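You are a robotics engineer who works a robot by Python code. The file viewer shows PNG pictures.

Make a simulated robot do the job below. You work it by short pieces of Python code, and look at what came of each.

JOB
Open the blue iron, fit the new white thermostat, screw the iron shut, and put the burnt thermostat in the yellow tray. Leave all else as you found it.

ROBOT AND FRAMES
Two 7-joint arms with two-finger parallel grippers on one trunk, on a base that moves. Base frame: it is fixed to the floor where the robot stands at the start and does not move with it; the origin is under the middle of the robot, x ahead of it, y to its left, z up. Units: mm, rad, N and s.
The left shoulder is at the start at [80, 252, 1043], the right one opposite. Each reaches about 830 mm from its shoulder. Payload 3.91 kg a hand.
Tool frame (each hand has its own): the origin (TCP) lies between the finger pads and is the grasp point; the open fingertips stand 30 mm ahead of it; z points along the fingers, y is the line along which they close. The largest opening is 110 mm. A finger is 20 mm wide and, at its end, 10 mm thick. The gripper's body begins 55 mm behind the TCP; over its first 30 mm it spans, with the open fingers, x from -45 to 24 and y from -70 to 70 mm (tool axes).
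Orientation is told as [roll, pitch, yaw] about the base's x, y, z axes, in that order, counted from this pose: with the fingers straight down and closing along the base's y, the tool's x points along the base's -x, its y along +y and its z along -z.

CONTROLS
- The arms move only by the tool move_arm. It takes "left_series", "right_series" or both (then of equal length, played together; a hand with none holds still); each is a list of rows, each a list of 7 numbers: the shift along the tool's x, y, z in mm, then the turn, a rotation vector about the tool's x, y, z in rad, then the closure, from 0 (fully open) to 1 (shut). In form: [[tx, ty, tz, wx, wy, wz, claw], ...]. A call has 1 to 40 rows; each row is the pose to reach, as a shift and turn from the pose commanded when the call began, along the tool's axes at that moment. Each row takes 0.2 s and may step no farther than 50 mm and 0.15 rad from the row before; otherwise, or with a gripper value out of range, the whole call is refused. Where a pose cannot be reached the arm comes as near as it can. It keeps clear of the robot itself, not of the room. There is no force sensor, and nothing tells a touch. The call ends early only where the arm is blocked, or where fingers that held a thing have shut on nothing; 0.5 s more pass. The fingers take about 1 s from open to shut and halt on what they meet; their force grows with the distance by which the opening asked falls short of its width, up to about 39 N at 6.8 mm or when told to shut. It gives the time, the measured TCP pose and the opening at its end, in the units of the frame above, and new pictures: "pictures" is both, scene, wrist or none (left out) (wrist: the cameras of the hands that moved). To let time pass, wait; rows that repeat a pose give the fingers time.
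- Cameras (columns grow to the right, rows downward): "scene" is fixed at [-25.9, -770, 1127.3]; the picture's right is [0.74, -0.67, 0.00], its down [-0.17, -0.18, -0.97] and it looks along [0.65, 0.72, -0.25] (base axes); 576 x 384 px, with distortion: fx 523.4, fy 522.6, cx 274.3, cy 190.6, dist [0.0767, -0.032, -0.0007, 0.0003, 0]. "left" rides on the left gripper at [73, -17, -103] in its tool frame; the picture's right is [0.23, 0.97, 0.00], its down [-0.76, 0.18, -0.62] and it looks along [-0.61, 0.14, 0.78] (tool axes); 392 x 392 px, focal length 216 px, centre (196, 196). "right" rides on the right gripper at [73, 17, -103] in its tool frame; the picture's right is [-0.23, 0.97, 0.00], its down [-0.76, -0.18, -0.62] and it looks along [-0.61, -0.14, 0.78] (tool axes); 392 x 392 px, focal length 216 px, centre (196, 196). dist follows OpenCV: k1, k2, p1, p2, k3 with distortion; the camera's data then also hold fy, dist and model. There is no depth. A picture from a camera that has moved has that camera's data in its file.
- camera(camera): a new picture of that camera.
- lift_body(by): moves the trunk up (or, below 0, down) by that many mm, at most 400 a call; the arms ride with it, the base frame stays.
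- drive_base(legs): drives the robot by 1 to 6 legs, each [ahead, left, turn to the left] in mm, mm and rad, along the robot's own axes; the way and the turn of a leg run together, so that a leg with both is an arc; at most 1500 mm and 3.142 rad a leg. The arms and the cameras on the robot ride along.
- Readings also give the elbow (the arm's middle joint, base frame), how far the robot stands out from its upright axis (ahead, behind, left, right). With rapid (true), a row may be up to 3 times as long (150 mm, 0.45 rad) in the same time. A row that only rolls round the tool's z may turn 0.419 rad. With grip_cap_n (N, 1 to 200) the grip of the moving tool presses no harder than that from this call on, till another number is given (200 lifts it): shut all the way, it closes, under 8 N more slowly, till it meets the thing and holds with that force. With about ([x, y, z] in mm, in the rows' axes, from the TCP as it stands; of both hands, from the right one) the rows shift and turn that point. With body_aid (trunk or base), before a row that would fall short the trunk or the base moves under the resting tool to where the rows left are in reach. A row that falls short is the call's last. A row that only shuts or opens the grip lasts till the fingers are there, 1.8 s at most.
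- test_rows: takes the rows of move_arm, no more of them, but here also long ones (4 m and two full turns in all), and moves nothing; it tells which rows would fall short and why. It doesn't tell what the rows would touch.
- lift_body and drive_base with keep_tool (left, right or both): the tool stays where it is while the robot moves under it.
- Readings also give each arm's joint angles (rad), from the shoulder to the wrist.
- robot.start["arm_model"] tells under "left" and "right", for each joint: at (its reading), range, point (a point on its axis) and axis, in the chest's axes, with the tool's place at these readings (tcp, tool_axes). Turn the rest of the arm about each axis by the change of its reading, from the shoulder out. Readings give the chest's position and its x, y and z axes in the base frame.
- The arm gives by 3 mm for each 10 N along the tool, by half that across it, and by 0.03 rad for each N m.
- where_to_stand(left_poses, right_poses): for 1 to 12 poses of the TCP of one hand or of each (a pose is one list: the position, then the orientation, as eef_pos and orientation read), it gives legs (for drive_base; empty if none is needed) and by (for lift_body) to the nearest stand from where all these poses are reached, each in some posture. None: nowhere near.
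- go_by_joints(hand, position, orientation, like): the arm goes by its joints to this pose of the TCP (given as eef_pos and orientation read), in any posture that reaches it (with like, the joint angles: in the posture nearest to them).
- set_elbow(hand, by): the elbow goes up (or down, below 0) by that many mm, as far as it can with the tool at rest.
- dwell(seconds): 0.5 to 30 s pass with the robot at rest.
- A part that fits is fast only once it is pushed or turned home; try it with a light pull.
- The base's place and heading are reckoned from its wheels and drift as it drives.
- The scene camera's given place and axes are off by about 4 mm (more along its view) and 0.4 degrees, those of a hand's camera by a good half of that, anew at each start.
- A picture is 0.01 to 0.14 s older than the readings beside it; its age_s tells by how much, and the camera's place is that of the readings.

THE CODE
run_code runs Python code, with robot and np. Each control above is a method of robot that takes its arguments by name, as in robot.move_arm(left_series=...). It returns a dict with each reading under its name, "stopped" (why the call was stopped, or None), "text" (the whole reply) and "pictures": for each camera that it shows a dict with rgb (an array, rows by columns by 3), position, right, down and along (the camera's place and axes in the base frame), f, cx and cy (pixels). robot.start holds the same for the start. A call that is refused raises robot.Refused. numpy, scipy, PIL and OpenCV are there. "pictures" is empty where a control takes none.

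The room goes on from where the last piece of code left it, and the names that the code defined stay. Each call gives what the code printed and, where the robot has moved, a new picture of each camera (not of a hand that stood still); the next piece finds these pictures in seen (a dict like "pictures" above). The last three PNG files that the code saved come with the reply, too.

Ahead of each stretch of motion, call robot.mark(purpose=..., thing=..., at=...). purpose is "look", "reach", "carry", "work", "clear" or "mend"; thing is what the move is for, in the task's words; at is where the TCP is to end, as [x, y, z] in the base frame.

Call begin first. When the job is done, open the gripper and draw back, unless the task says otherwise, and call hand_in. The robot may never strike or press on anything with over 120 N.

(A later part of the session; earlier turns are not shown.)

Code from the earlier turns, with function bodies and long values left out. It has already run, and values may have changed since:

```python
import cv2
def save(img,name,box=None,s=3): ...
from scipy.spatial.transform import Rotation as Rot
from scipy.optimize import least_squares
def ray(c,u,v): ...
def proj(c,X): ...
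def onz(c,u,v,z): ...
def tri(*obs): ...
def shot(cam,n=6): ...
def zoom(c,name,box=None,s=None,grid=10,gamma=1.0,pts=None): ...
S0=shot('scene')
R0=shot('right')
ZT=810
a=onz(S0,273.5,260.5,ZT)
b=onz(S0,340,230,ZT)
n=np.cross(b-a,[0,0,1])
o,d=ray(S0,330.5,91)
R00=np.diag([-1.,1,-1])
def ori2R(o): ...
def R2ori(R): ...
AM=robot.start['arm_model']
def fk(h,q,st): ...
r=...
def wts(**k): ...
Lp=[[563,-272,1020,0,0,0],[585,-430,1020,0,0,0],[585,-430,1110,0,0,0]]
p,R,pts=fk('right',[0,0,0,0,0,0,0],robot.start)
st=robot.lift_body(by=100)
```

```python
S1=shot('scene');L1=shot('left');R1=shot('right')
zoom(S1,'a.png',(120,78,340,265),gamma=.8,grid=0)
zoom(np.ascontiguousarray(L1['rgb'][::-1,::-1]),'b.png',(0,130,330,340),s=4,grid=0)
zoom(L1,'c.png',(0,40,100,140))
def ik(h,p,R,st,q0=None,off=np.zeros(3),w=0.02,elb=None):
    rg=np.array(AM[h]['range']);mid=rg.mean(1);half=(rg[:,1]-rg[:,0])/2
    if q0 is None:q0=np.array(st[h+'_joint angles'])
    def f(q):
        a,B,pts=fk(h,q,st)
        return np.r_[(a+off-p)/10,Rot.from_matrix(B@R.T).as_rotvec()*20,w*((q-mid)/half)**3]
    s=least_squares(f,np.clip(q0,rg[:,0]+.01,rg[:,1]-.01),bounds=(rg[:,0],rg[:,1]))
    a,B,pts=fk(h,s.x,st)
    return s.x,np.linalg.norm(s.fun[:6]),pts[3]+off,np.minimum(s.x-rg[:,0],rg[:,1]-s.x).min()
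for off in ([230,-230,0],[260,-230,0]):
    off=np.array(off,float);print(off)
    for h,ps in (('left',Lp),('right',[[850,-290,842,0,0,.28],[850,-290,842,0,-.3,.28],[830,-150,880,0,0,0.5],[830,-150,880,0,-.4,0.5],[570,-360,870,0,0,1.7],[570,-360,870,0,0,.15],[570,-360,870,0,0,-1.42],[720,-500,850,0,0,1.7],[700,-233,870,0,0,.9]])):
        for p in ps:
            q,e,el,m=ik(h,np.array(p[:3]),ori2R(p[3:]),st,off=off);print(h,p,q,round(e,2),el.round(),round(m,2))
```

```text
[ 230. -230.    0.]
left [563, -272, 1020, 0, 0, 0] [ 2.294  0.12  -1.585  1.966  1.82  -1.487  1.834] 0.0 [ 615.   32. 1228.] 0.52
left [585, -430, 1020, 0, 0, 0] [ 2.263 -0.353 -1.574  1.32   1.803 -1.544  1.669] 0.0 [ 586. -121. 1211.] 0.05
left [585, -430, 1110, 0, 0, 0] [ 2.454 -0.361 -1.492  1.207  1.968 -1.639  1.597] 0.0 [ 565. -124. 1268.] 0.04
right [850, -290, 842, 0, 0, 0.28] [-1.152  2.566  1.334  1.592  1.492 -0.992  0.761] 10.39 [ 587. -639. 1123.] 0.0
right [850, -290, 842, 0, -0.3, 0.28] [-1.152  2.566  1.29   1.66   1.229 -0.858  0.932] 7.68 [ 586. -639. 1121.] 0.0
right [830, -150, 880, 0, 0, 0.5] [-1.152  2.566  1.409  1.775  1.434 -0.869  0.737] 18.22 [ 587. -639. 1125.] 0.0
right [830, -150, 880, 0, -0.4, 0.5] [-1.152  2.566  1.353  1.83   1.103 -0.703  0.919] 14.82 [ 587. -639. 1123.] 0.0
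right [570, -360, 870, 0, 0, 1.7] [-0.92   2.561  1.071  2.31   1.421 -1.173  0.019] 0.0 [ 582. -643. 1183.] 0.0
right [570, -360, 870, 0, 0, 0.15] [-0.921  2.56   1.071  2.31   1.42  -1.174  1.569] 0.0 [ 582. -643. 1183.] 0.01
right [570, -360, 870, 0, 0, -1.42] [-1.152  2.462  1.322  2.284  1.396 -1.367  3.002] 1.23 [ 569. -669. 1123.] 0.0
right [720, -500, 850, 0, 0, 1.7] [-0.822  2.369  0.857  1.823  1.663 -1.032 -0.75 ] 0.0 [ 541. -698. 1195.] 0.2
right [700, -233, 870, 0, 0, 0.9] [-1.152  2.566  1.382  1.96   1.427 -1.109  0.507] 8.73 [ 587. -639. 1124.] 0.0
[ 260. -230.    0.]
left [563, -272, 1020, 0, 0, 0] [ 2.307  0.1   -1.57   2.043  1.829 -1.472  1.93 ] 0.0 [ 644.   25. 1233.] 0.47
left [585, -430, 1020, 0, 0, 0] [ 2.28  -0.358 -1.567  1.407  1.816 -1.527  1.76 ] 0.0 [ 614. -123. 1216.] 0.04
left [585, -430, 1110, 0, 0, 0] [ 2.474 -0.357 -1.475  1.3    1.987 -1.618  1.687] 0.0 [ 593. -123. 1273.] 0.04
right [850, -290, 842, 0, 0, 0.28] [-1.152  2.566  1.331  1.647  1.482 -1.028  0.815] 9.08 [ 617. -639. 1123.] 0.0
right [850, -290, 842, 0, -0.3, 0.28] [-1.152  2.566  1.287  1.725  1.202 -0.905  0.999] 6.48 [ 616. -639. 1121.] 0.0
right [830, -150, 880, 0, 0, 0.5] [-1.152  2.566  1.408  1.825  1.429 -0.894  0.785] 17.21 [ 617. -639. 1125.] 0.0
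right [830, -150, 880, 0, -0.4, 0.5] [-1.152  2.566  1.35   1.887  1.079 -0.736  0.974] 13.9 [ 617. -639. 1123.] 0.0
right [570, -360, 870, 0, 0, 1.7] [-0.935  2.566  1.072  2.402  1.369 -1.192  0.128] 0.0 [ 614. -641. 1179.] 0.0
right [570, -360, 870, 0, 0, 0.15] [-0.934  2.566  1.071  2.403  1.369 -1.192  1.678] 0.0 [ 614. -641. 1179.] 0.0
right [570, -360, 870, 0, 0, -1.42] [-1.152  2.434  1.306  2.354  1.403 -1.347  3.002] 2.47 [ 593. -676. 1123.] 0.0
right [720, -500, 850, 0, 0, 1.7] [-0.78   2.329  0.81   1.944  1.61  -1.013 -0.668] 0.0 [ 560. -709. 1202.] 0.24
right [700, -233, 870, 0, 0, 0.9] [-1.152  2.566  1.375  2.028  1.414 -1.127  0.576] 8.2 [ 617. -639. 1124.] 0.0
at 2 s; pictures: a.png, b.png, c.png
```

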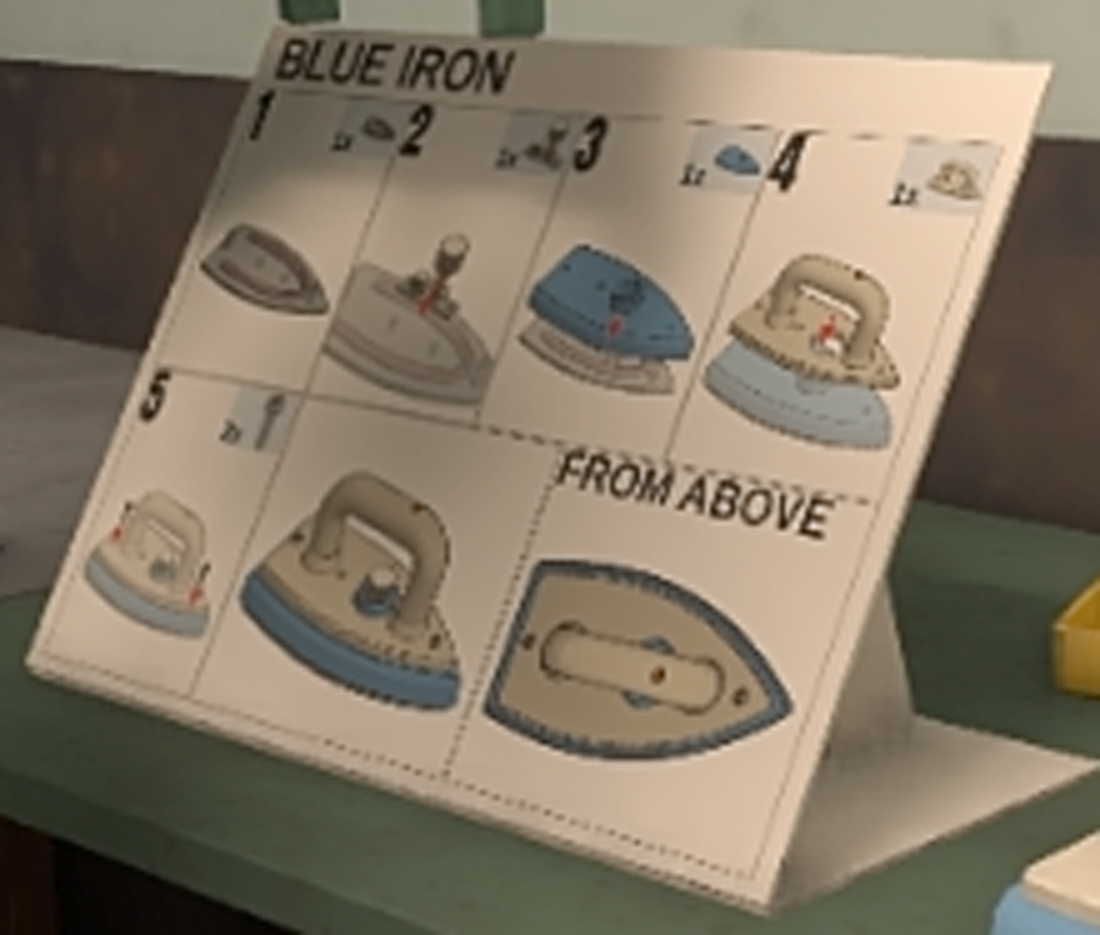

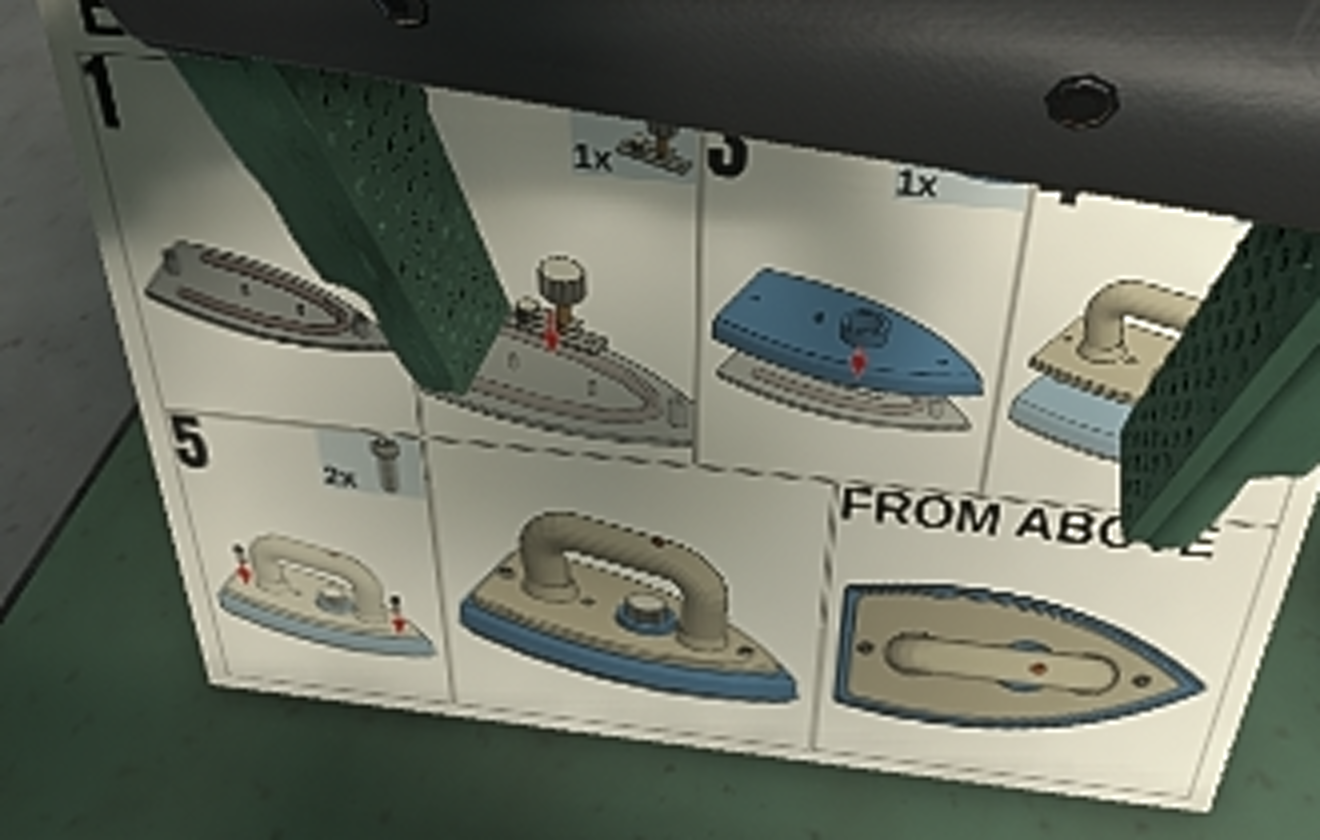

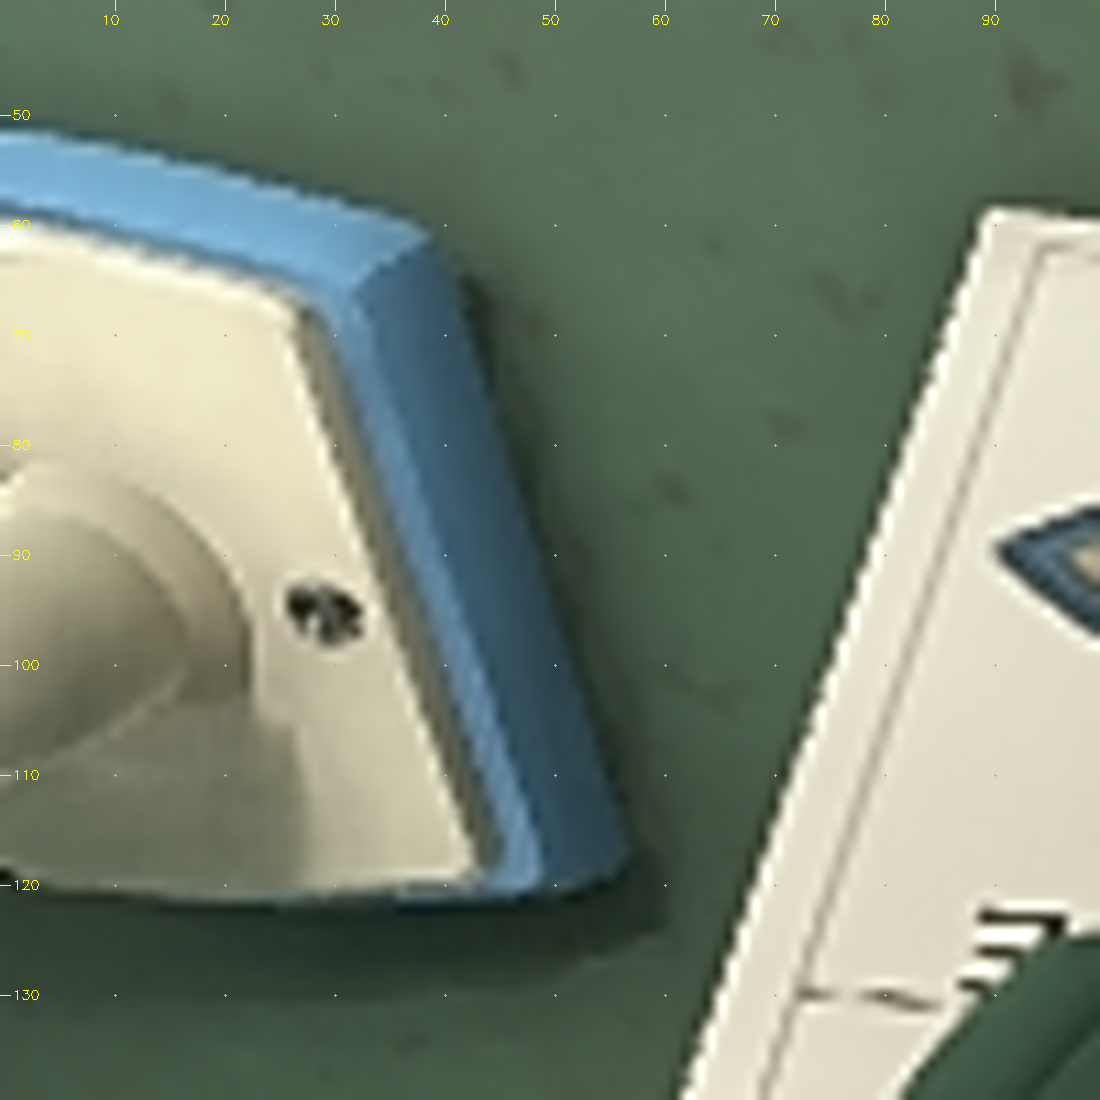

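```python
def stand(st,x,y,h):
    Rz=Rot.from_euler('z',h).as_matrix();s=dict(st)
    s['chest axes']=(Rz@np.array(st['chest axes']).T).T;s['chest position']=Rz@np.array(st['chest position'])+[x,y,0];return s
qN=np.array([2,.4,-1.3,1.5,1.6,-1.4,0.])
Rp=[[850,-290,842,0,0,.28],[850,-290,842,0,-.3,.28],[830,-150,880,0,0,0.5],[820,-170,880,0,-.4,0.5],[570,-360,870,0,0,1.7],[570,-360,870,0,0,.15],[570,-360,870,0,0,-1.42],[587,-430,900,0,0,1.7],[720,-500,850,0,0,1.7],[700,-233,870,0,0,.9]]
for b in ([230,-260,0],[230,-200,-.15],[250,-240,-.05]):
    s=stand(st,*b);print(b)
    for h,ps in (('left',Lp),('right',Rp)):
        for p in ps:
            q,e,el,m=ik(h,np.array(p[:3]),ori2R(p[3:]),s,q0=qN);print(h,p,q,round(e,2),el.round(),round(m,2))
```

```text
[230, -260, 0]
left [563, -272, 1020, 0, 0, 0] [ 2.296  0.211 -1.587  2.05   1.82  -1.488  1.827] 0.0 [ 612.   32. 1228.] 0.46
left [585, -430, 1020, 0, 0, 0] [ 2.269 -0.257 -1.579  1.456  1.808 -1.53   1.707] 0.0 [ 598. -122. 1216.] 0.14
left [585, -430, 1110, 0, 0, 0] [ 2.448 -0.26  -1.491  1.351  1.972 -1.626  1.638] 0.0 [ 578. -123. 1271.] 0.14
right [850, -290, 842, 0, 0, 0.28] [ 1.826  0.024 -1.546  0.827  1.407 -1.447  0.531] 0.0 [ 619. -490. 1075.] 0.43
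right [850, -290, 842, 0, -0.3, 0.28] [ 1.754  0.208 -1.494  1.232  1.1   -1.281  0.782] 0.0 [ 612. -552. 1053.] 0.61
right [830, -150, 880, 0, 0, 0.5] [ 1.897 -0.401 -1.572  0.385  1.474 -1.445  0.292] 0.92 [ 584. -355. 1102.] 0.0
right [820, -170, 880, 0, -0.4, 0.5] [ 1.803 -0.003 -1.506  1.202  1.068 -1.248  0.748] 0.0 [ 617. -481. 1069.] 0.4
right [570, -360, 870, 0, 0, 1.7] [ 1.945  0.56  -1.775  2.264  1.355 -1.427  0.027] 0.0 [ 588. -664. 1110.] 0.25
right [570, -360, 870, 0, 0, 0.15] [ 1.94   0.561 -1.769  2.264  1.353 -1.432  1.576] 0.0 [ 588. -664. 1109.] 0.25
right [570, -360, 870, 0, 0, -1.42] [ 1.428  0.534 -1.25   2.264  1.157 -1.877  3.002] 0.0 [ 546. -657.  979.] 0.0
right [587, -430, 900, 0, 0, 1.7] [ 1.982  0.812 -1.707  2.324  1.429 -1.469 -0.179] 0.0 [ 542. -733. 1125.] 0.19
right [720, -500, 850, 0, 0, 1.7] [ 1.826  0.838 -1.61   1.824  1.39  -1.422 -0.698] 0.0 [ 532. -739. 1091.] 0.59
right [700, -233, 870, 0, 0, 0.9] [ 1.934  0.139 -1.696  1.543  1.479 -1.43   0.517] 0.0 [ 624. -529. 1106.] 0.54
[230, -200, -0.15]
left [563, -272, 1020, 0, 0, 0] [ 2.297  0.185 -1.593  2.005  1.821 -1.486  1.956] 0.0 [ 651.   23. 1229.] 0.51
left [585, -430, 1020, 0, 0, 0] [ 2.254 -0.271 -1.586  1.34   1.798 -1.547  1.757] 0.0 [ 613. -123. 1210.] 0.13
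left [585, -430, 1110, 0, 0, 0] [ 2.434 -0.283 -1.51   1.229  1.955 -1.647  1.688] 0.0 [ 593. -123. 1266.] 0.12
right [850, -290, 842, 0, 0, 0.28] [ 1.816 -0.131 -1.498  0.6    1.367 -1.452  0.306] 0.0 [ 580. -434. 1074.] 0.27
right [850, -290, 842, 0, -0.3, 0.28] [ 1.748  0.114 -1.471  1.111  1.124 -1.254  0.594] 0.0 [ 571. -515. 1052.] 0.52
right [830, -150, 880, 0, 0, 0.5] [ 1.892 -0.401 -1.572  0.48   1.459 -1.429  0.237] 1.59 [ 566. -346. 1101.] 0.0
right [820, -170, 880, 0, -0.4, 0.5] [ 1.797 -0.055 -1.499  1.162  1.101 -1.219  0.602] 0.0 [ 580. -459. 1067.] 0.35
right [570, -360, 870, 0, 0, 1.7] [ 1.94   0.587 -1.757  2.213  1.367 -1.428 -0.203] 0.0 [ 518. -660. 1110.] 0.3
right [570, -360, 870, 0, 0, 0.15] [ 1.938  0.588 -1.755  2.213  1.367 -1.43   1.347] 0.0 [ 518. -660. 1109.] 0.3
right [570, -360, 870, 0, 0, -1.42] [ 1.814  0.6   -1.625  2.213  1.322 -1.537  2.892] 0.0 [ 511. -663. 1078.] 0.11
right [587, -430, 900, 0, 0, 1.7] [ 1.98   0.806 -1.692  2.223  1.447 -1.467 -0.425] 0.0 [ 470. -713. 1126.] 0.29
right [720, -500, 850, 0, 0, 1.7] [ 1.845  0.725 -1.612  1.649  1.418 -1.419 -0.911] 0.0 [ 485. -694. 1091.] 0.59
right [700, -233, 870, 0, 0, 0.9] [ 1.931  0.108 -1.694  1.515  1.479 -1.433  0.369] 0.0 [ 581. -514. 1105.] 0.51
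[250, -240, -0.05]
left [563, -272, 1020, 0, 0, 0] [ 2.304  0.186 -1.578  2.088  1.827 -1.477  1.939] 0.0 [ 646.   24. 1231.] 0.42
left [585, -430, 1020, 0, 0, 0] [ 2.275 -0.268 -1.576  1.475  1.812 -1.524  1.786] 0.0 [ 622. -124. 1217.] 0.13
left [585, -430, 1110, 0, 0, 0] [ 2.456 -0.269 -1.485  1.37   1.979 -1.62   1.717] 0.0 [ 602. -123. 1273.] 0.13
right [850, -290, 842, 0, 0, 0.28] [ 1.832  0.053 -1.575  0.943  1.419 -1.443  0.571] 0.0 [ 627. -499. 1076.] 0.45
right [850, -290, 842, 0, -0.3, 0.28] [ 1.754  0.221 -1.512  1.31   1.098 -1.285  0.798] 0.0 [ 616. -555. 1053.] 0.62
right [830, -150, 880, 0, 0, 0.5] [ 1.874 -0.401 -1.509  0.461  1.397 -1.497  0.314] 0.0 [ 598. -352. 1098.] 0.0
right [820, -170, 880, 0, -0.4, 0.5] [ 1.803  0.012 -1.524  1.297  1.064 -1.258  0.778] 0.0 [ 625. -485. 1068.] 0.41
right [570, -360, 870, 0, 0, 1.7] [ 1.944  0.569 -1.785  2.314  1.339 -1.43   0.019] 0.0 [ 586. -664. 1110.] 0.2
right [570, -360, 870, 0, 0, 0.15] [ 1.939  0.571 -1.779  2.314  1.338 -1.435  1.568] 0.0 [ 586. -665. 1108.] 0.2
right [570, -360, 870, 0, 0, -1.42] [ 1.452  0.556 -1.294  2.315  1.17  -1.853  3.002] 0.0 [ 546. -659.  986.] 0.0
right [587, -430, 900, 0, 0, 1.7] [ 1.979  0.828 -1.71   2.364  1.42  -1.472 -0.205] 0.0 [ 534. -732. 1125.] 0.15
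right [720, -500, 850, 0, 0, 1.7] [ 1.826  0.842 -1.614  1.854  1.384 -1.422 -0.721] 0.0 [ 526. -735. 1091.] 0.58
right [700, -233, 870, 0, 0, 0.9] [ 1.94   0.144 -1.708  1.618  1.473 -1.425  0.538] 0.0 [ 630. -530. 1107.] 0.55
at 2 s; pictures: none, as the robot has not moved
```

```python
robot.mark(purpose='reach',thing='screwdriver',at=[578,-713,1168])
st=robot.drive_base(legs=[[90,-255,0],[133,0,0]]); print(st['text'])
```

```text
clock: 6.1
left_eef_pos: [713.1, -271.7, 1109.6]
left_orientation: [-0.001, 0.002, 0.0]
left_width: 110.3
left_joint angles: [2.073, 0.093, -1.136, 1.419, 1.55, -2.012, 1.332]
left_elbow: [619.4, -8.8, 1170.8]
right_eef_pos: [579.2, -725.2, 1169.9]
right_orientation: [-0.001, -0.002, -0.001]
right_width: 110.0
right_joint angles: [0.616, 1.993, 0.208, 1.901, 2.096, -1.761, 0.393]
right_elbow: [293.9, -816.6, 1287.2]
trunk travel left (down, up): [-405.0, 109.0]
robot x, y, heading: [223.2, -264.9, 0.002]
stands out: [535.0, 289.0, 327.0, 629.0]
chest position: [267.6, -263.0, 1151.1]
chest axes: [[0.8967, -0.001, -0.4426], [0.0011, 1.0, 0.0], [0.4426, -0.0005, 0.8967]]
at 6 s; pictures: scene, right, left
```

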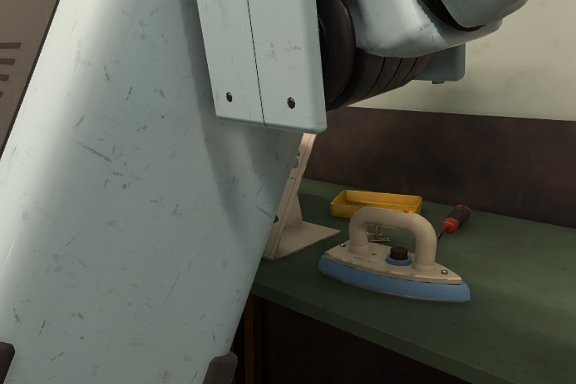

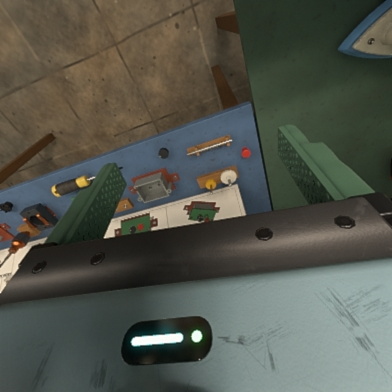

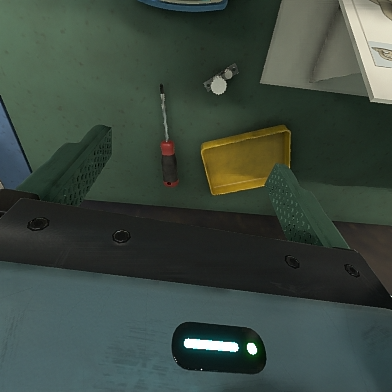

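```python
S2=shot('scene');L2=shot('left');R2=shot('right')
print(S2['position'],S2['along'])
zoom(L2,'a.png',(140,55,300,205))
zoom(L2,'b.png',(195,55,250,105))
zoom(R2,'c.png',(0,120,270,290),grid=0)
```

```text
[ -25.9 -770.  1127.3] [ 0.648  0.72  -0.248]
at 6 s; pictures: a.png, b.png, c.png
```

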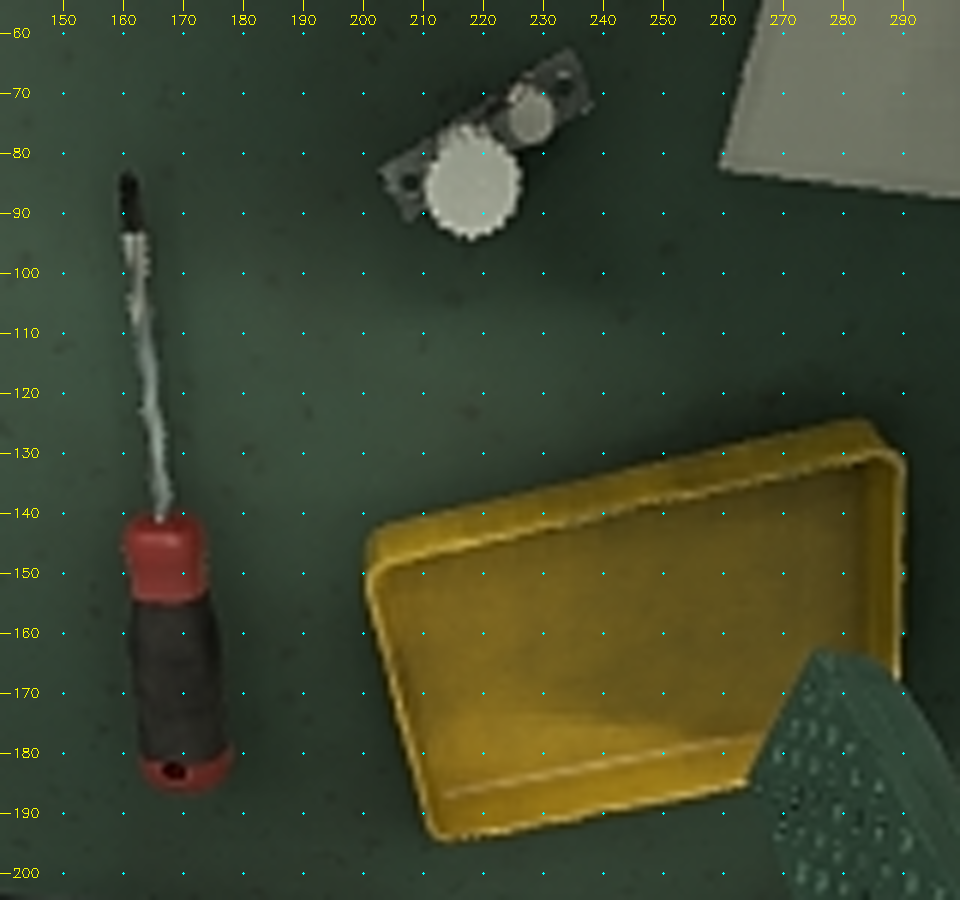

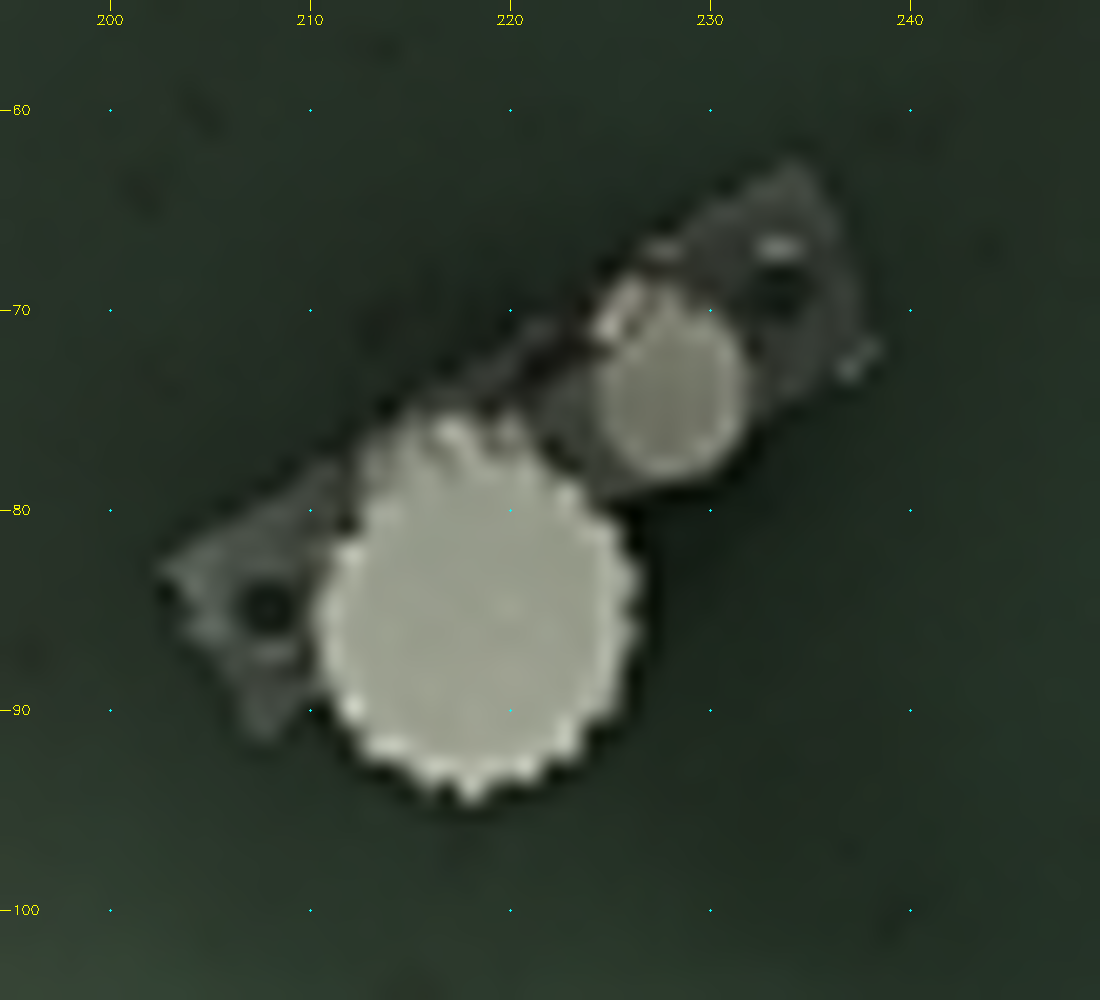

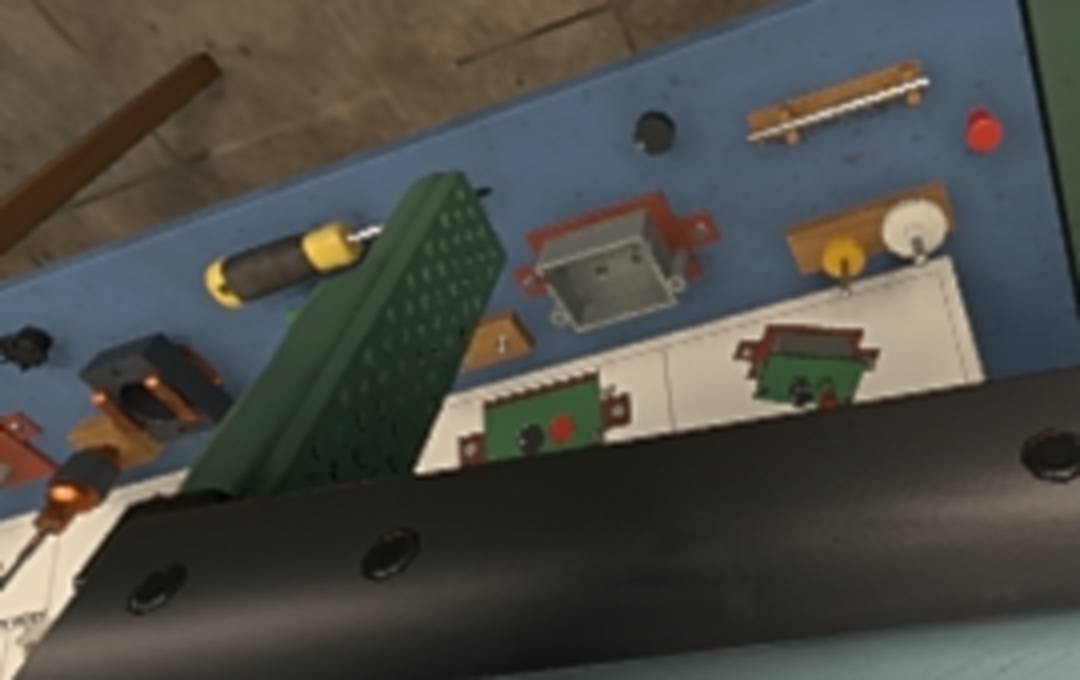

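```python
print('cardfoot',tri((S0,340,230),(L2,259.3,82.5)))
print('tray corner',tri((S0,331,203),(L2,289.5,130.5)),tri((S0,421,196),(L2,212,194)))
print('handle front',tri((S0,447.3,228.3),(L2,166.5,141.5)))
for n,p in dict(tip=(160.8,83.3,821),hf=(166.6,141.5,823),hm=(167.7,154,825),butt=(170.5,183.5,824),hl=(161.3,166,824),hr=(176.3,166,824),h1=(208,85,812),h2=(233.5,69,812),knob=(218.3,85.8,858),t1=(201,150,835),t2=(289.5,130.5,835),t3=(212,194,835)).items(): print(n,onz(L2,*p))
print('front screw R2',onz(R2,372,42,846), 'rear L1',onz(L1,29,95.3,846),tri((L1,29,95.3),(S0,342.3,244.5)))
print('table end',onz(R2,235,0,ZT),onz(R2,273,210,ZT))
```

```text
cardfoot (array([ 687.156, -164.599,  813.909]), array([3.117, 3.117]))
tray corner (array([743.68 , -89.598, 839.826]), array([2.601, 2.601])) (array([ 908.604, -187.939,  845.429]), array([0.651, 0.651]))
handle front (array([ 822.334, -300.709,  822.213]), array([1.158, 1.158]))
tip [ 725.614 -325.352  821.   ]
hf [ 822.701 -301.423  823.   ]
hm [ 847.343 -295.423  825.   ]
butt [ 917.222 -278.911  824.   ]
hl [ 877.955 -304.218  824.   ]
hr [ 870.994 -274.146  824.   ]
h1 [ 712.227 -248.89   812.   ]
h2 [ 680.36  -215.014  812.   ]
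knob [ 701.458 -238.178  858.   ]
t1 [ 819.347 -234.832  835.   ]
t2 [746.418 -89.378 835.   ]
t3 [ 916.733 -185.598  835.   ]
front screw R2 [ 592.648 -438.231  846.   ] rear L1 [ 562.502 -261.236  846.   ] (array([ 566.645, -266.242,  841.825]), array([2.768, 2.768]))
table end [ 490.902 -641.942  810.   ] [ 966.155 -588.678  810.   ]
at 6 s; pictures: none, as the robot has not moved
```

```python
from scipy.spatial.transform import Slerp
GR={'left':0.,'right':0.}
def pose(h,s=None):
    s=s or st; return np.array(s[h+'_eef_pos'],float),ori2R(s[h+'_orientation'])
def W(w): return float(np.clip(1-w/110,0,1))
def asR(o): 
    o=np.array(o,float); return o if o.shape==(3,3) else ori2R(o)
def dense(h,wps,v,wv,blend):
    p0,R0_=pose(h);ps=[p0];Rs=[R0_];gs=[GR[h]]
    for w in wps:
        ps.append(ps[-1] if w[0] is None else np.array(w[0],float));Rs.append(Rs[-1] if len(w)<2 or w[1] is None else asR(w[1]));gs.append(gs[-1] if len(w)<3 or w[2] is None else w[2])
    T=[0]
    for i in range(1,len(ps)):
        T.append(T[-1]+max(np.linalg.norm(ps[i]-ps[i-1])/v,Rot.from_matrix(Rs[i]@Rs[i-1].T).magnitude()/wv,1e-3))
    return np.array(T),np.array(ps),Rot.from_matrix(np.array(Rs)),np.array(gs)
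def ease(n):
    k=np.arange(n)+.5; v=np.minimum(1,np.minimum(k,n-k)/2.);c=np.cumsum(v);return c/c[-1]
def mkrows(h,D,n):
    T,ps,Rs,gs=D;t=np.minimum(ease(n)*T[-1],T[-1]);p0,R0_=pose(h)
    P=np.c_[[np.interp(t,T,ps[:,i]) for i in range(3)]].T;RR=Slerp(T,Rs)(t).as_matrix();G=np.interp(t,T,gs)
    return [[*map(float,R0_.T@(p-p0)),*map(float,Rot.from_matrix(R0_.T@R).as_rotvec()),float(g)] for p,R,g in zip(P,RR,G)]
def rep(hs=('left','right')):
    if st['stopped']: print('STOPPED:',st['stopped'])
    for h in hs: print('t',st['clock'],h,st[h+'_eef_pos'],st[h+'_orientation'],'w',st[h+'_width'],'q',st[h+'_joint angles'],'el',st[h+'_elbow'])
def go(left=None,right=None,v=40,wv=.135,test=False,**kw):
    global st
    D={h:dense(h,w,v,wv,0) for h,w in (('left',left),('right',right)) if w}
    n=int(np.ceil(max(d[0][-1] for d in D.values())))+2
    A={h+'_series':mkrows(h,d,n) for h,d in D.items()}
    if test: print(robot.test_rows(**A)['text']);return
    st=robot.move_arm(**A,**kw)
    for h in D: GR[h]=A[h+'_series'][-1][6]
    rep(D.keys()); return st['stopped']
def rel(h,rows,**kw):
    global st
    st=robot.move_arm(**{h+'_series':[[float(x) for x in r] for r in rows]},**kw);GR[h]=rows[-1][6];rep([h]);return st['stopped']
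def grip(h,g,**kw): return rel(h,[[0,0,0,0,0,0,g]],**kw)
LOG={}
def look(name,cam,n=6):
    c=shot(cam,n)
    if cam!='scene': c['tool']=pose(cam)
    c['cam']=cam;c['poses']={h:pose(h) for h in ('left','right')};c['w']={h:st[h+'_width'] for h in ('left','right')};LOG[name]=c;return c
robot.mark(purpose='reach',thing='screwdriver',at=[590,-200,1170])
go(left=[([590,-200,1170],[-.6,0,0],W(60))])
q,e,el,m=ik('right',np.array([625,-420,1040]),ori2R([0,0,.238]),st,q0=qN);print(q,e,el)
robot.mark(purpose='reach',thing='screwdriver',at=[625,-420,1040])
st=robot.go_by_joints(hand='right',position=[625,-420,1040],orientation=[0,0,.238],like=[float(x) for x in q]);rep()
```

```text
t 8.0 left [591.6, -199.1, 1170.5] [-0.595, -0.001, -0.001] w 59.4 q [2.004, 0.616, -0.899, 2.121, 1.918, -1.536, 1.597] el [575.3, 162.1, 1156.3]
[ 2.3    0.74  -1.593  2.133  1.827 -1.6    1.156] 9.714397653161668e-06 [ 542.419 -717.02  1213.428]
t 12.1 left [591.8, -198.9, 1170.3] [-0.595, 0.0, -0.001] w 59.4 q [2.005, 0.616, -0.897, 2.119, 1.918, -1.538, 1.597] el [576.3, 161.4, 1157.2]
t 12.1 right [625.7, -419.9, 1040.8] [0.003, -0.003, 0.24] w 110.0 q [2.283, 0.742, -1.571, 2.135, 1.819, -1.613, 1.157] el [544.8, -718.0, 1208.7]
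at 12 s; pictures: scene, right, left
```

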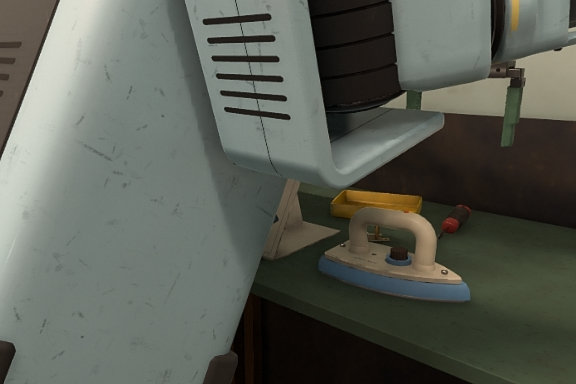

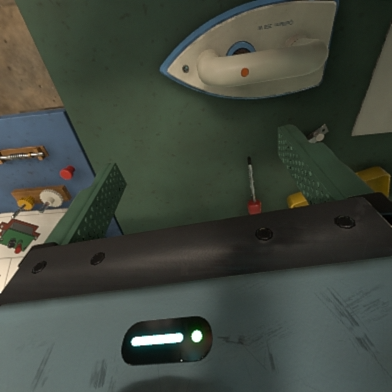

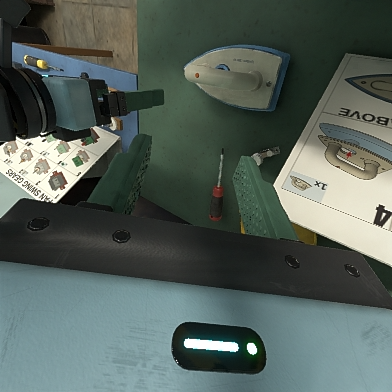

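```python
R3=look('R3','right');L3=look('L3','left');S3=look('S3','scene')
zoom(R3,'a.png',(150,0,350,110),gamma=.7)
robot.mark(purpose='reach',thing='screwdriver',at=[844,-296,905])
go(right=[([760,-345,1010],None,W(85)),([844,-296,905],[0,0,.238],W(60))])
R4=look('R4','right');S4=look('S4','scene')
zoom(R4,'b.png',(60,0,392,250),gamma=.7)
zoom(S4,'c.png',(400,130,520,260),gamma=.7)
```

```text
t 14.7 right [843.4, -297.0, 903.2] [-0.003, 0.003, 0.24] w 59.3 q [1.993, 0.065, -1.688, 0.92, 1.614, -1.461, 0.614] el [617.6, -504.2, 1123.3]
at 15 s; pictures: scene, right, a.png, b.png, c.png
```

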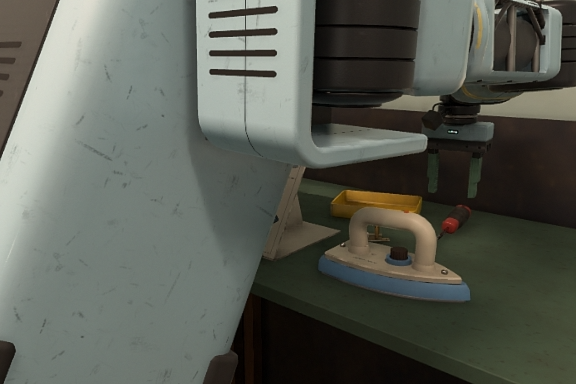

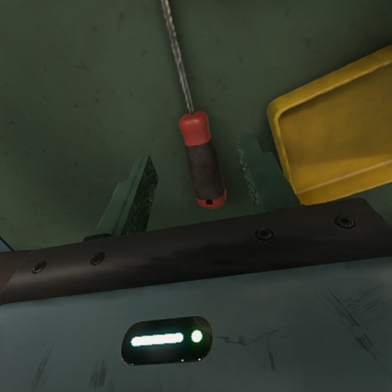

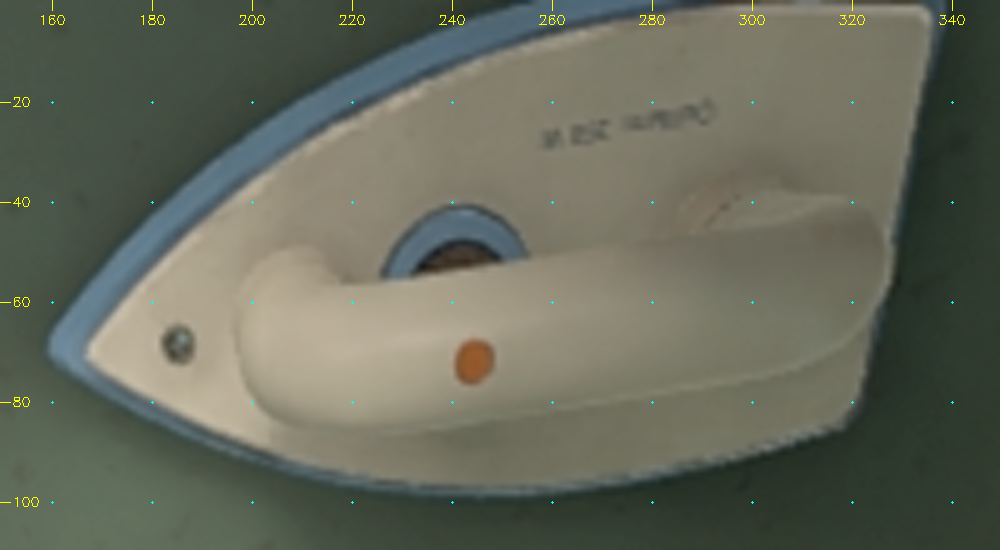

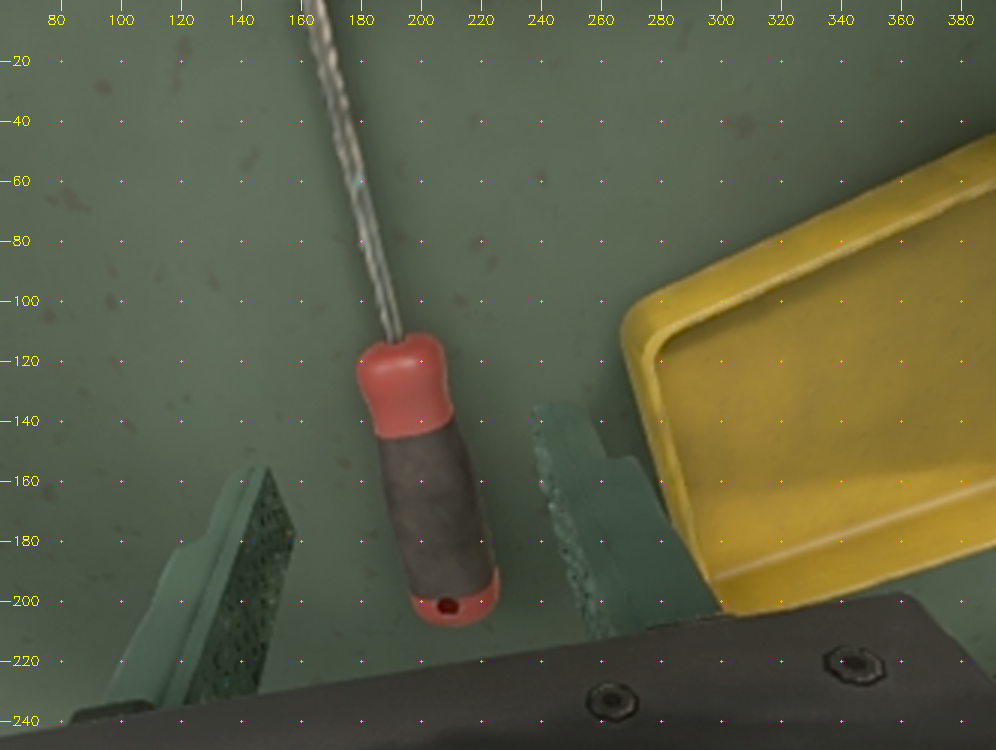

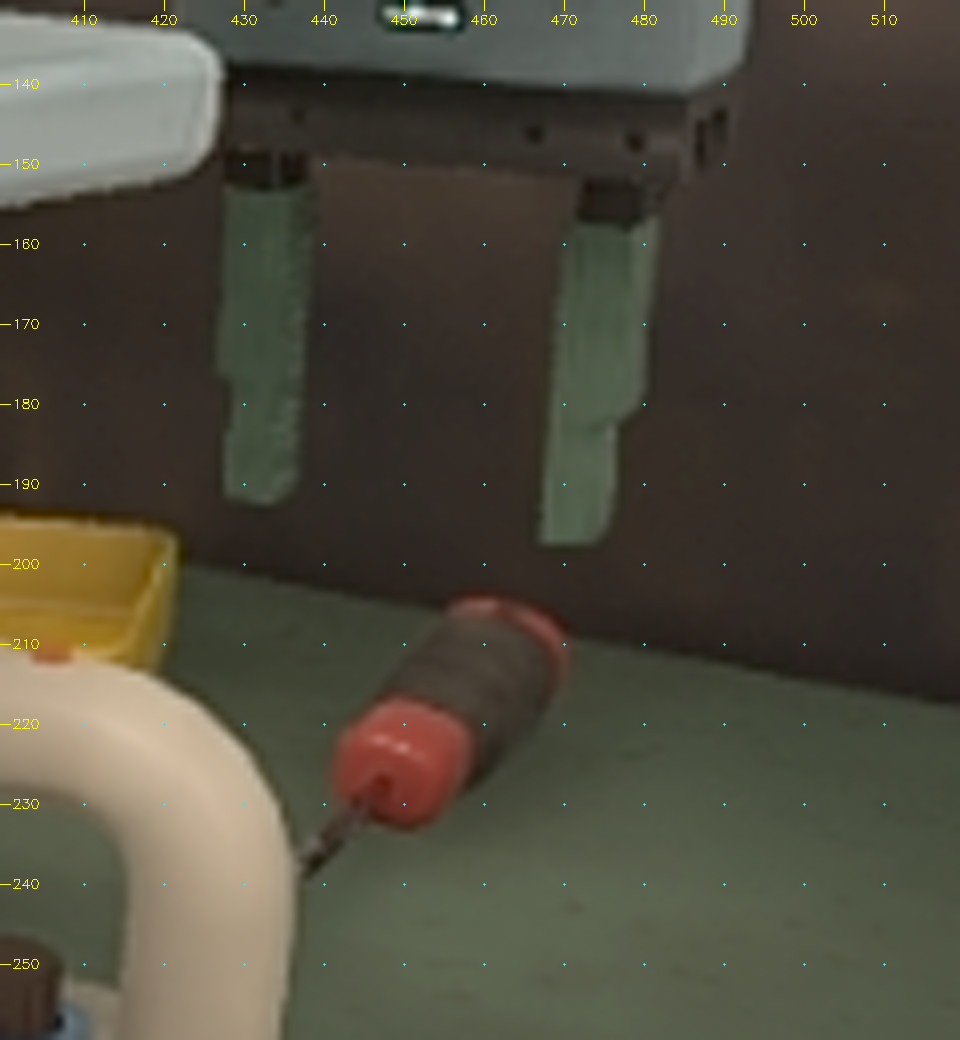

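```python
def ortho(c,z,x0,x1,y0,y1,res=1.0):
    xs=np.arange(x1,x0,-res);ys=np.arange(y1,y0,-res)
    X,Y=np.meshgrid(xs,ys,indexing='ij');P=np.c_[X.ravel(),Y.ravel(),np.full(X.size,z)]
    uv=proj(c,P).reshape(*X.shape,2).astype(np.float32)
    uv[((P-c['position'])@c['along']).reshape(X.shape)<=0]=-10
    return cv2.remap(c['rgb'],uv[...,0],uv[...,1],cv2.INTER_CUBIC)
L2['cam']='left';R2['cam']='right';LOG['L2']=L2;LOG['R2']=R2
CAL={'left':np.zeros(6),'right':np.zeros(6),'scene':np.zeros(6)}
def cal(c,C=None):
    x=(C or CAL)[c['cam']];A=np.array([c['right'],c['down'],c['along']]).T
    U,_,Vt=np.linalg.svd(A);A=U@Vt
    B=A@Rot.from_rotvec(x[3:]).as_matrix();d=dict(c);d['position']=c['position']+A@x[:3];d['right'],d['down'],d['along']=B.T
    d['cx']=c['cx']-.5;d['cy']=c['cy']-.5;return d
ims=[ortho(cal(LOG[k]),810,640,960,-520,-200,.6) for k in ('R3','R4','L2','L3')]
zoom(np.vstack([np.hstack(ims[:2]),np.hstack(ims[2:])]),'a.png',s=1,grid=0,gamma=.6)
print(tri((cal(R4),190.7,114),(cal(R3),254.5,202.5)),tri((cal(R4),209,201.5),(cal(L2),168.4,183)))
```

```text
(array([ 828.818, -300.412,  816.591]), array([0.932, 0.932])) (array([ 902.818, -282.874,  845.487]), array([0.319, 0.319]))
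at 15 s; pictures: a.png
```

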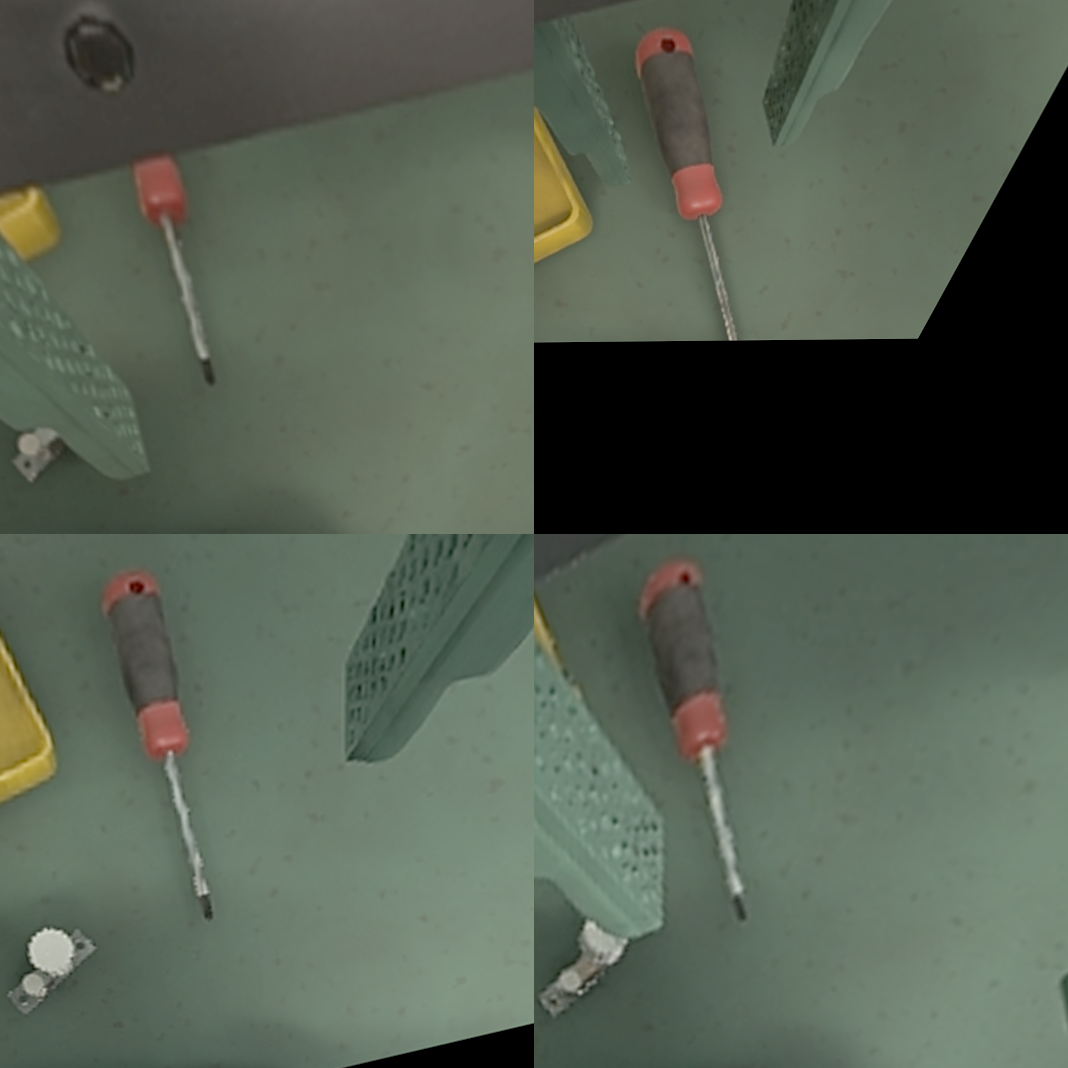

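```python
import itertools
BX=(440,980,-640,-120);RES=.7
def tablemask(c):
    a=cv2.GaussianBlur(c['rgb'].astype(np.float32),(0,0),1.5)+1
    m=(a[...,1]/a[...,0]>1.02)&(a[...,1]/a[...,2]>1.08)&(a[...,1]<135)
    m=m.astype(np.uint8)
    if c['cam']!='scene':
        h=c['cam'];w=c.get('w',{h:110})[h]
        if 'tool' not in c:
            A=np.array([c['right'],c['down'],c['along']]).T;c0=LOG['L3' if h=='left' else 'R3'];A0=np.array([c0['right'],c0['down'],c0['along']]).T
            M=A@A0.T;c['tool']=(c['position']+M@(c0['tool'][0]-c0['position']),M@c0['tool'][1])
        p,R=c['tool']
        for sg in (-1,1):
            pts=np.array([[x,sg*(w/2+y),z] for x in(-13,13) for y in(-3,20) for z in(-45,34)])
            cv2.fillConvexPoly(m,cv2.convexHull(proj(c,pts@R.T+p).astype(np.int32)),0)
        yl,yr=(185,226) if h=='left' else (244,192)
        cv2.fillConvexPoly(m,np.array([[0,yl],[392,yr],[392,392],[0,392]],np.int32),0)
    m[:2]=0;m[:,:2]=0;m[:,-2:]=0;m[-2:]=0
    return cv2.erode(m,np.ones((7,7),np.uint8))
def feat(k):
    c=cal(LOG[k]);m=tablemask(LOG[k]);d=dict(c)
    d['rgb']=np.log(c['rgb'].astype(np.float32)[...,1]+8);o=ortho(d,ZT,*BX,RES)
    d['rgb']=m.astype(np.float32);om=(ortho(d,ZT,*BX,RES)>.9).astype(np.float32)
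    g=lambda s:cv2.GaussianBlur(o*om,(0,0),s)/(cv2.GaussianBlur(om,(0,0),s)+1e-6)
    return np.clip((g(1.6)-g(5))*om,-.06,.06).astype(np.float32),om,c
MATCH={}
def match(keys,pairs=None,hs=22,sr=9,th=.72):
    F={k:feat(k) for k in keys}
    for a,b in (pairs or itertools.combinations(keys,2)):
        fa,ma,ca=F[a];fb,mb,cb=F[b];out=[]
        for i in range(hs+sr,fa.shape[0]-hs-sr,28):
            for j in range(hs+sr,fa.shape[1]-hs-sr,28):
                sl=np.s_[i-hs:i+hs+1,j-hs:j+hs+1]
                if ma[sl].mean()<.93 or mb[sl].mean()<.93: continue
                r=cv2.matchTemplate(fb[i-hs-sr:i+hs+sr+1,j-hs-sr:j+hs+sr+1],fa[sl],cv2.TM_CCOEFF_NORMED)
                u,v=np.unravel_index(r.argmax(),r.shape)
                if r.max()<th or min(u,v)==0 or max(u,v)==2*sr: continue
                du=(r[u-1,v]-r[u+1,v])/2/(r[u-1,v]+r[u+1,v]-2*r[u,v]);dv=(r[u,v-1]-r[u,v+1])/2/(r[u,v-1]+r[u,v+1]-2*r[u,v])
                A=[BX[1]-i*RES,BX[3]-j*RES,ZT];B=[BX[1]-(i+u+du-sr)*RES,BX[3]-(j+v+dv-sr)*RES,ZT]
                out.append(np.r_[proj(ca,A),proj(cb,B)])
        if len(out)>=3: MATCH[a,b]=np.array(out)
def onzv(c,uv,z):
    uv=np.array(uv,float)
    if 'dist' in c:
        K=np.array([[c['f'],0,c['cx']],[0,c['fy'],c['cy']],[0,0,1]]);p=cv2.undistortPoints(np.ascontiguousarray(uv[:,None]),K,np.array(c['dist']))[:,0]
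    else: p=(uv-[c['cx'],c['cy']])/c['f']
    d=p[:,:1]*c['right']+p[:,1:]*c['down']+c['along'];return c['position']+d*((z-c['position'][2])/d[:,2:])
PTS={}
def ba(sp=.5,sr=.002):
    global ZT,VIEW,PX
    ks=sorted({k for p in MATCH for k in p}|{k for o in PTS.values() for k in o});pn=list(PTS)
    def un(x):
        C={'left':x[:6],'right':x[6:12],'scene':x[12:18]};V={}
        for i,k in enumerate(ks):
            h=LOG[k]['cam'];V[k]=cal(LOG[k],{h:C[h]+(x[19+6*i:25+6*i] if h!='scene' else 0)})
        return C,x[18],V,x[19+6*len(ks):].reshape(-1,3)
    def f(x):
        C,z,V,X=un(x);r=[x[:18]/np.array(([2]*3+[.004]*3)*2+[4,4,7]+[.007]*3),x[19:19+6*len(ks)]/np.array(([sp]*3+[sr]*3)*len(ks))]
        for (a,b),m in MATCH.items():
            e=(onzv(V[a],m[:,:2],z)-onzv(V[b],m[:,2:],z))[:,:2].ravel()/.5;r.append(e/(1+e*e/2)**.25)
        for n,p in zip(pn,X):
            for k,uv in PTS[n].items(): r.append((proj(V[k],p)-uv)/.4)
        return np.concatenate(r)
    X0=[tri(*[(cal(LOG[k]),*uv) for k,uv in PTS[n].items()])[0] for n in pn]
    x0=np.r_[CAL['left'],CAL['right'],CAL['scene'],ZT,np.zeros(6*len(ks)),np.ravel(X0)]
    s=least_squares(f,x0,x_scale='jac',max_nfev=25);C,z,VIEW,X=un(s.x);sd=np.sqrt(np.diag(np.linalg.inv(s.jac.T@s.jac)))
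    CAL.update(C);ZT=z;PX=dict(zip(pn,X))
    for i,h in enumerate(C): print(h,C[h][:3],C[h][3:]*1e3,'sd',sd[6*i:6*i+3],sd[6*i+3:6*i+6]*1e3)
    print('ZT',z,sd[18],'rms',np.sqrt(np.mean(s.fun**2)))
    for i,n in enumerate(pn): print(n,X[i],sd[19+6*len(ks)+3*i:][:3])
    return s
match(['R3','R4','L2','L3','R2','S4']);print({k:len(v) for k,v in MATCH.items()})
s=ba();print(s.x[19:].reshape(-1,6)*[1,1,1,1e3,1e3,1e3])
zoom(L3,'a.png',(175,35,300,120),gamma=.7)
```

```text
{('R3', 'L2'): 67, ('R3', 'L3'): 82, ('R3', 'S4'): 30, ('R4', 'L2'): 12, ('R4', 'L3'): 15, ('R4', 'S4'): 6, ('L2', 'L3'): 66, ('L2', 'S4'): 24, ('L3', 'S4'): 38}
left [3.25  1.405 1.053] [-0.357 -3.205 -1.437] sd [1.085 1.358 1.259] [2.021 1.948 2.064]
right [ 1.926 -0.581 -2.449] [-1.788 -3.056 -0.817] sd [1.178 1.323 1.251] [2.113 2.142 2.122]
scene [ 5.803 -1.06  -2.28 ] [-7.486 -4.129  5.936] sd [1.958 1.431 2.792] [0.724 1.959 0.785]
ZT 800.4021599539423 1.2772105614365747 rms 0.7857723988538567
[[-0.104  0.217 -0.328 -0.22  -1.274 -0.064]
 [ 0.307 -0.129  0.393  0.132  0.474 -0.295]
 [ 0.137  0.003 -0.082 -0.333 -0.295 -0.698]
 [-0.016 -0.039 -0.071 -0.114 -0.469  0.494]
 [-0.     0.    -0.     0.     0.    -0.   ]]
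at 15 s; pictures: a.png
```

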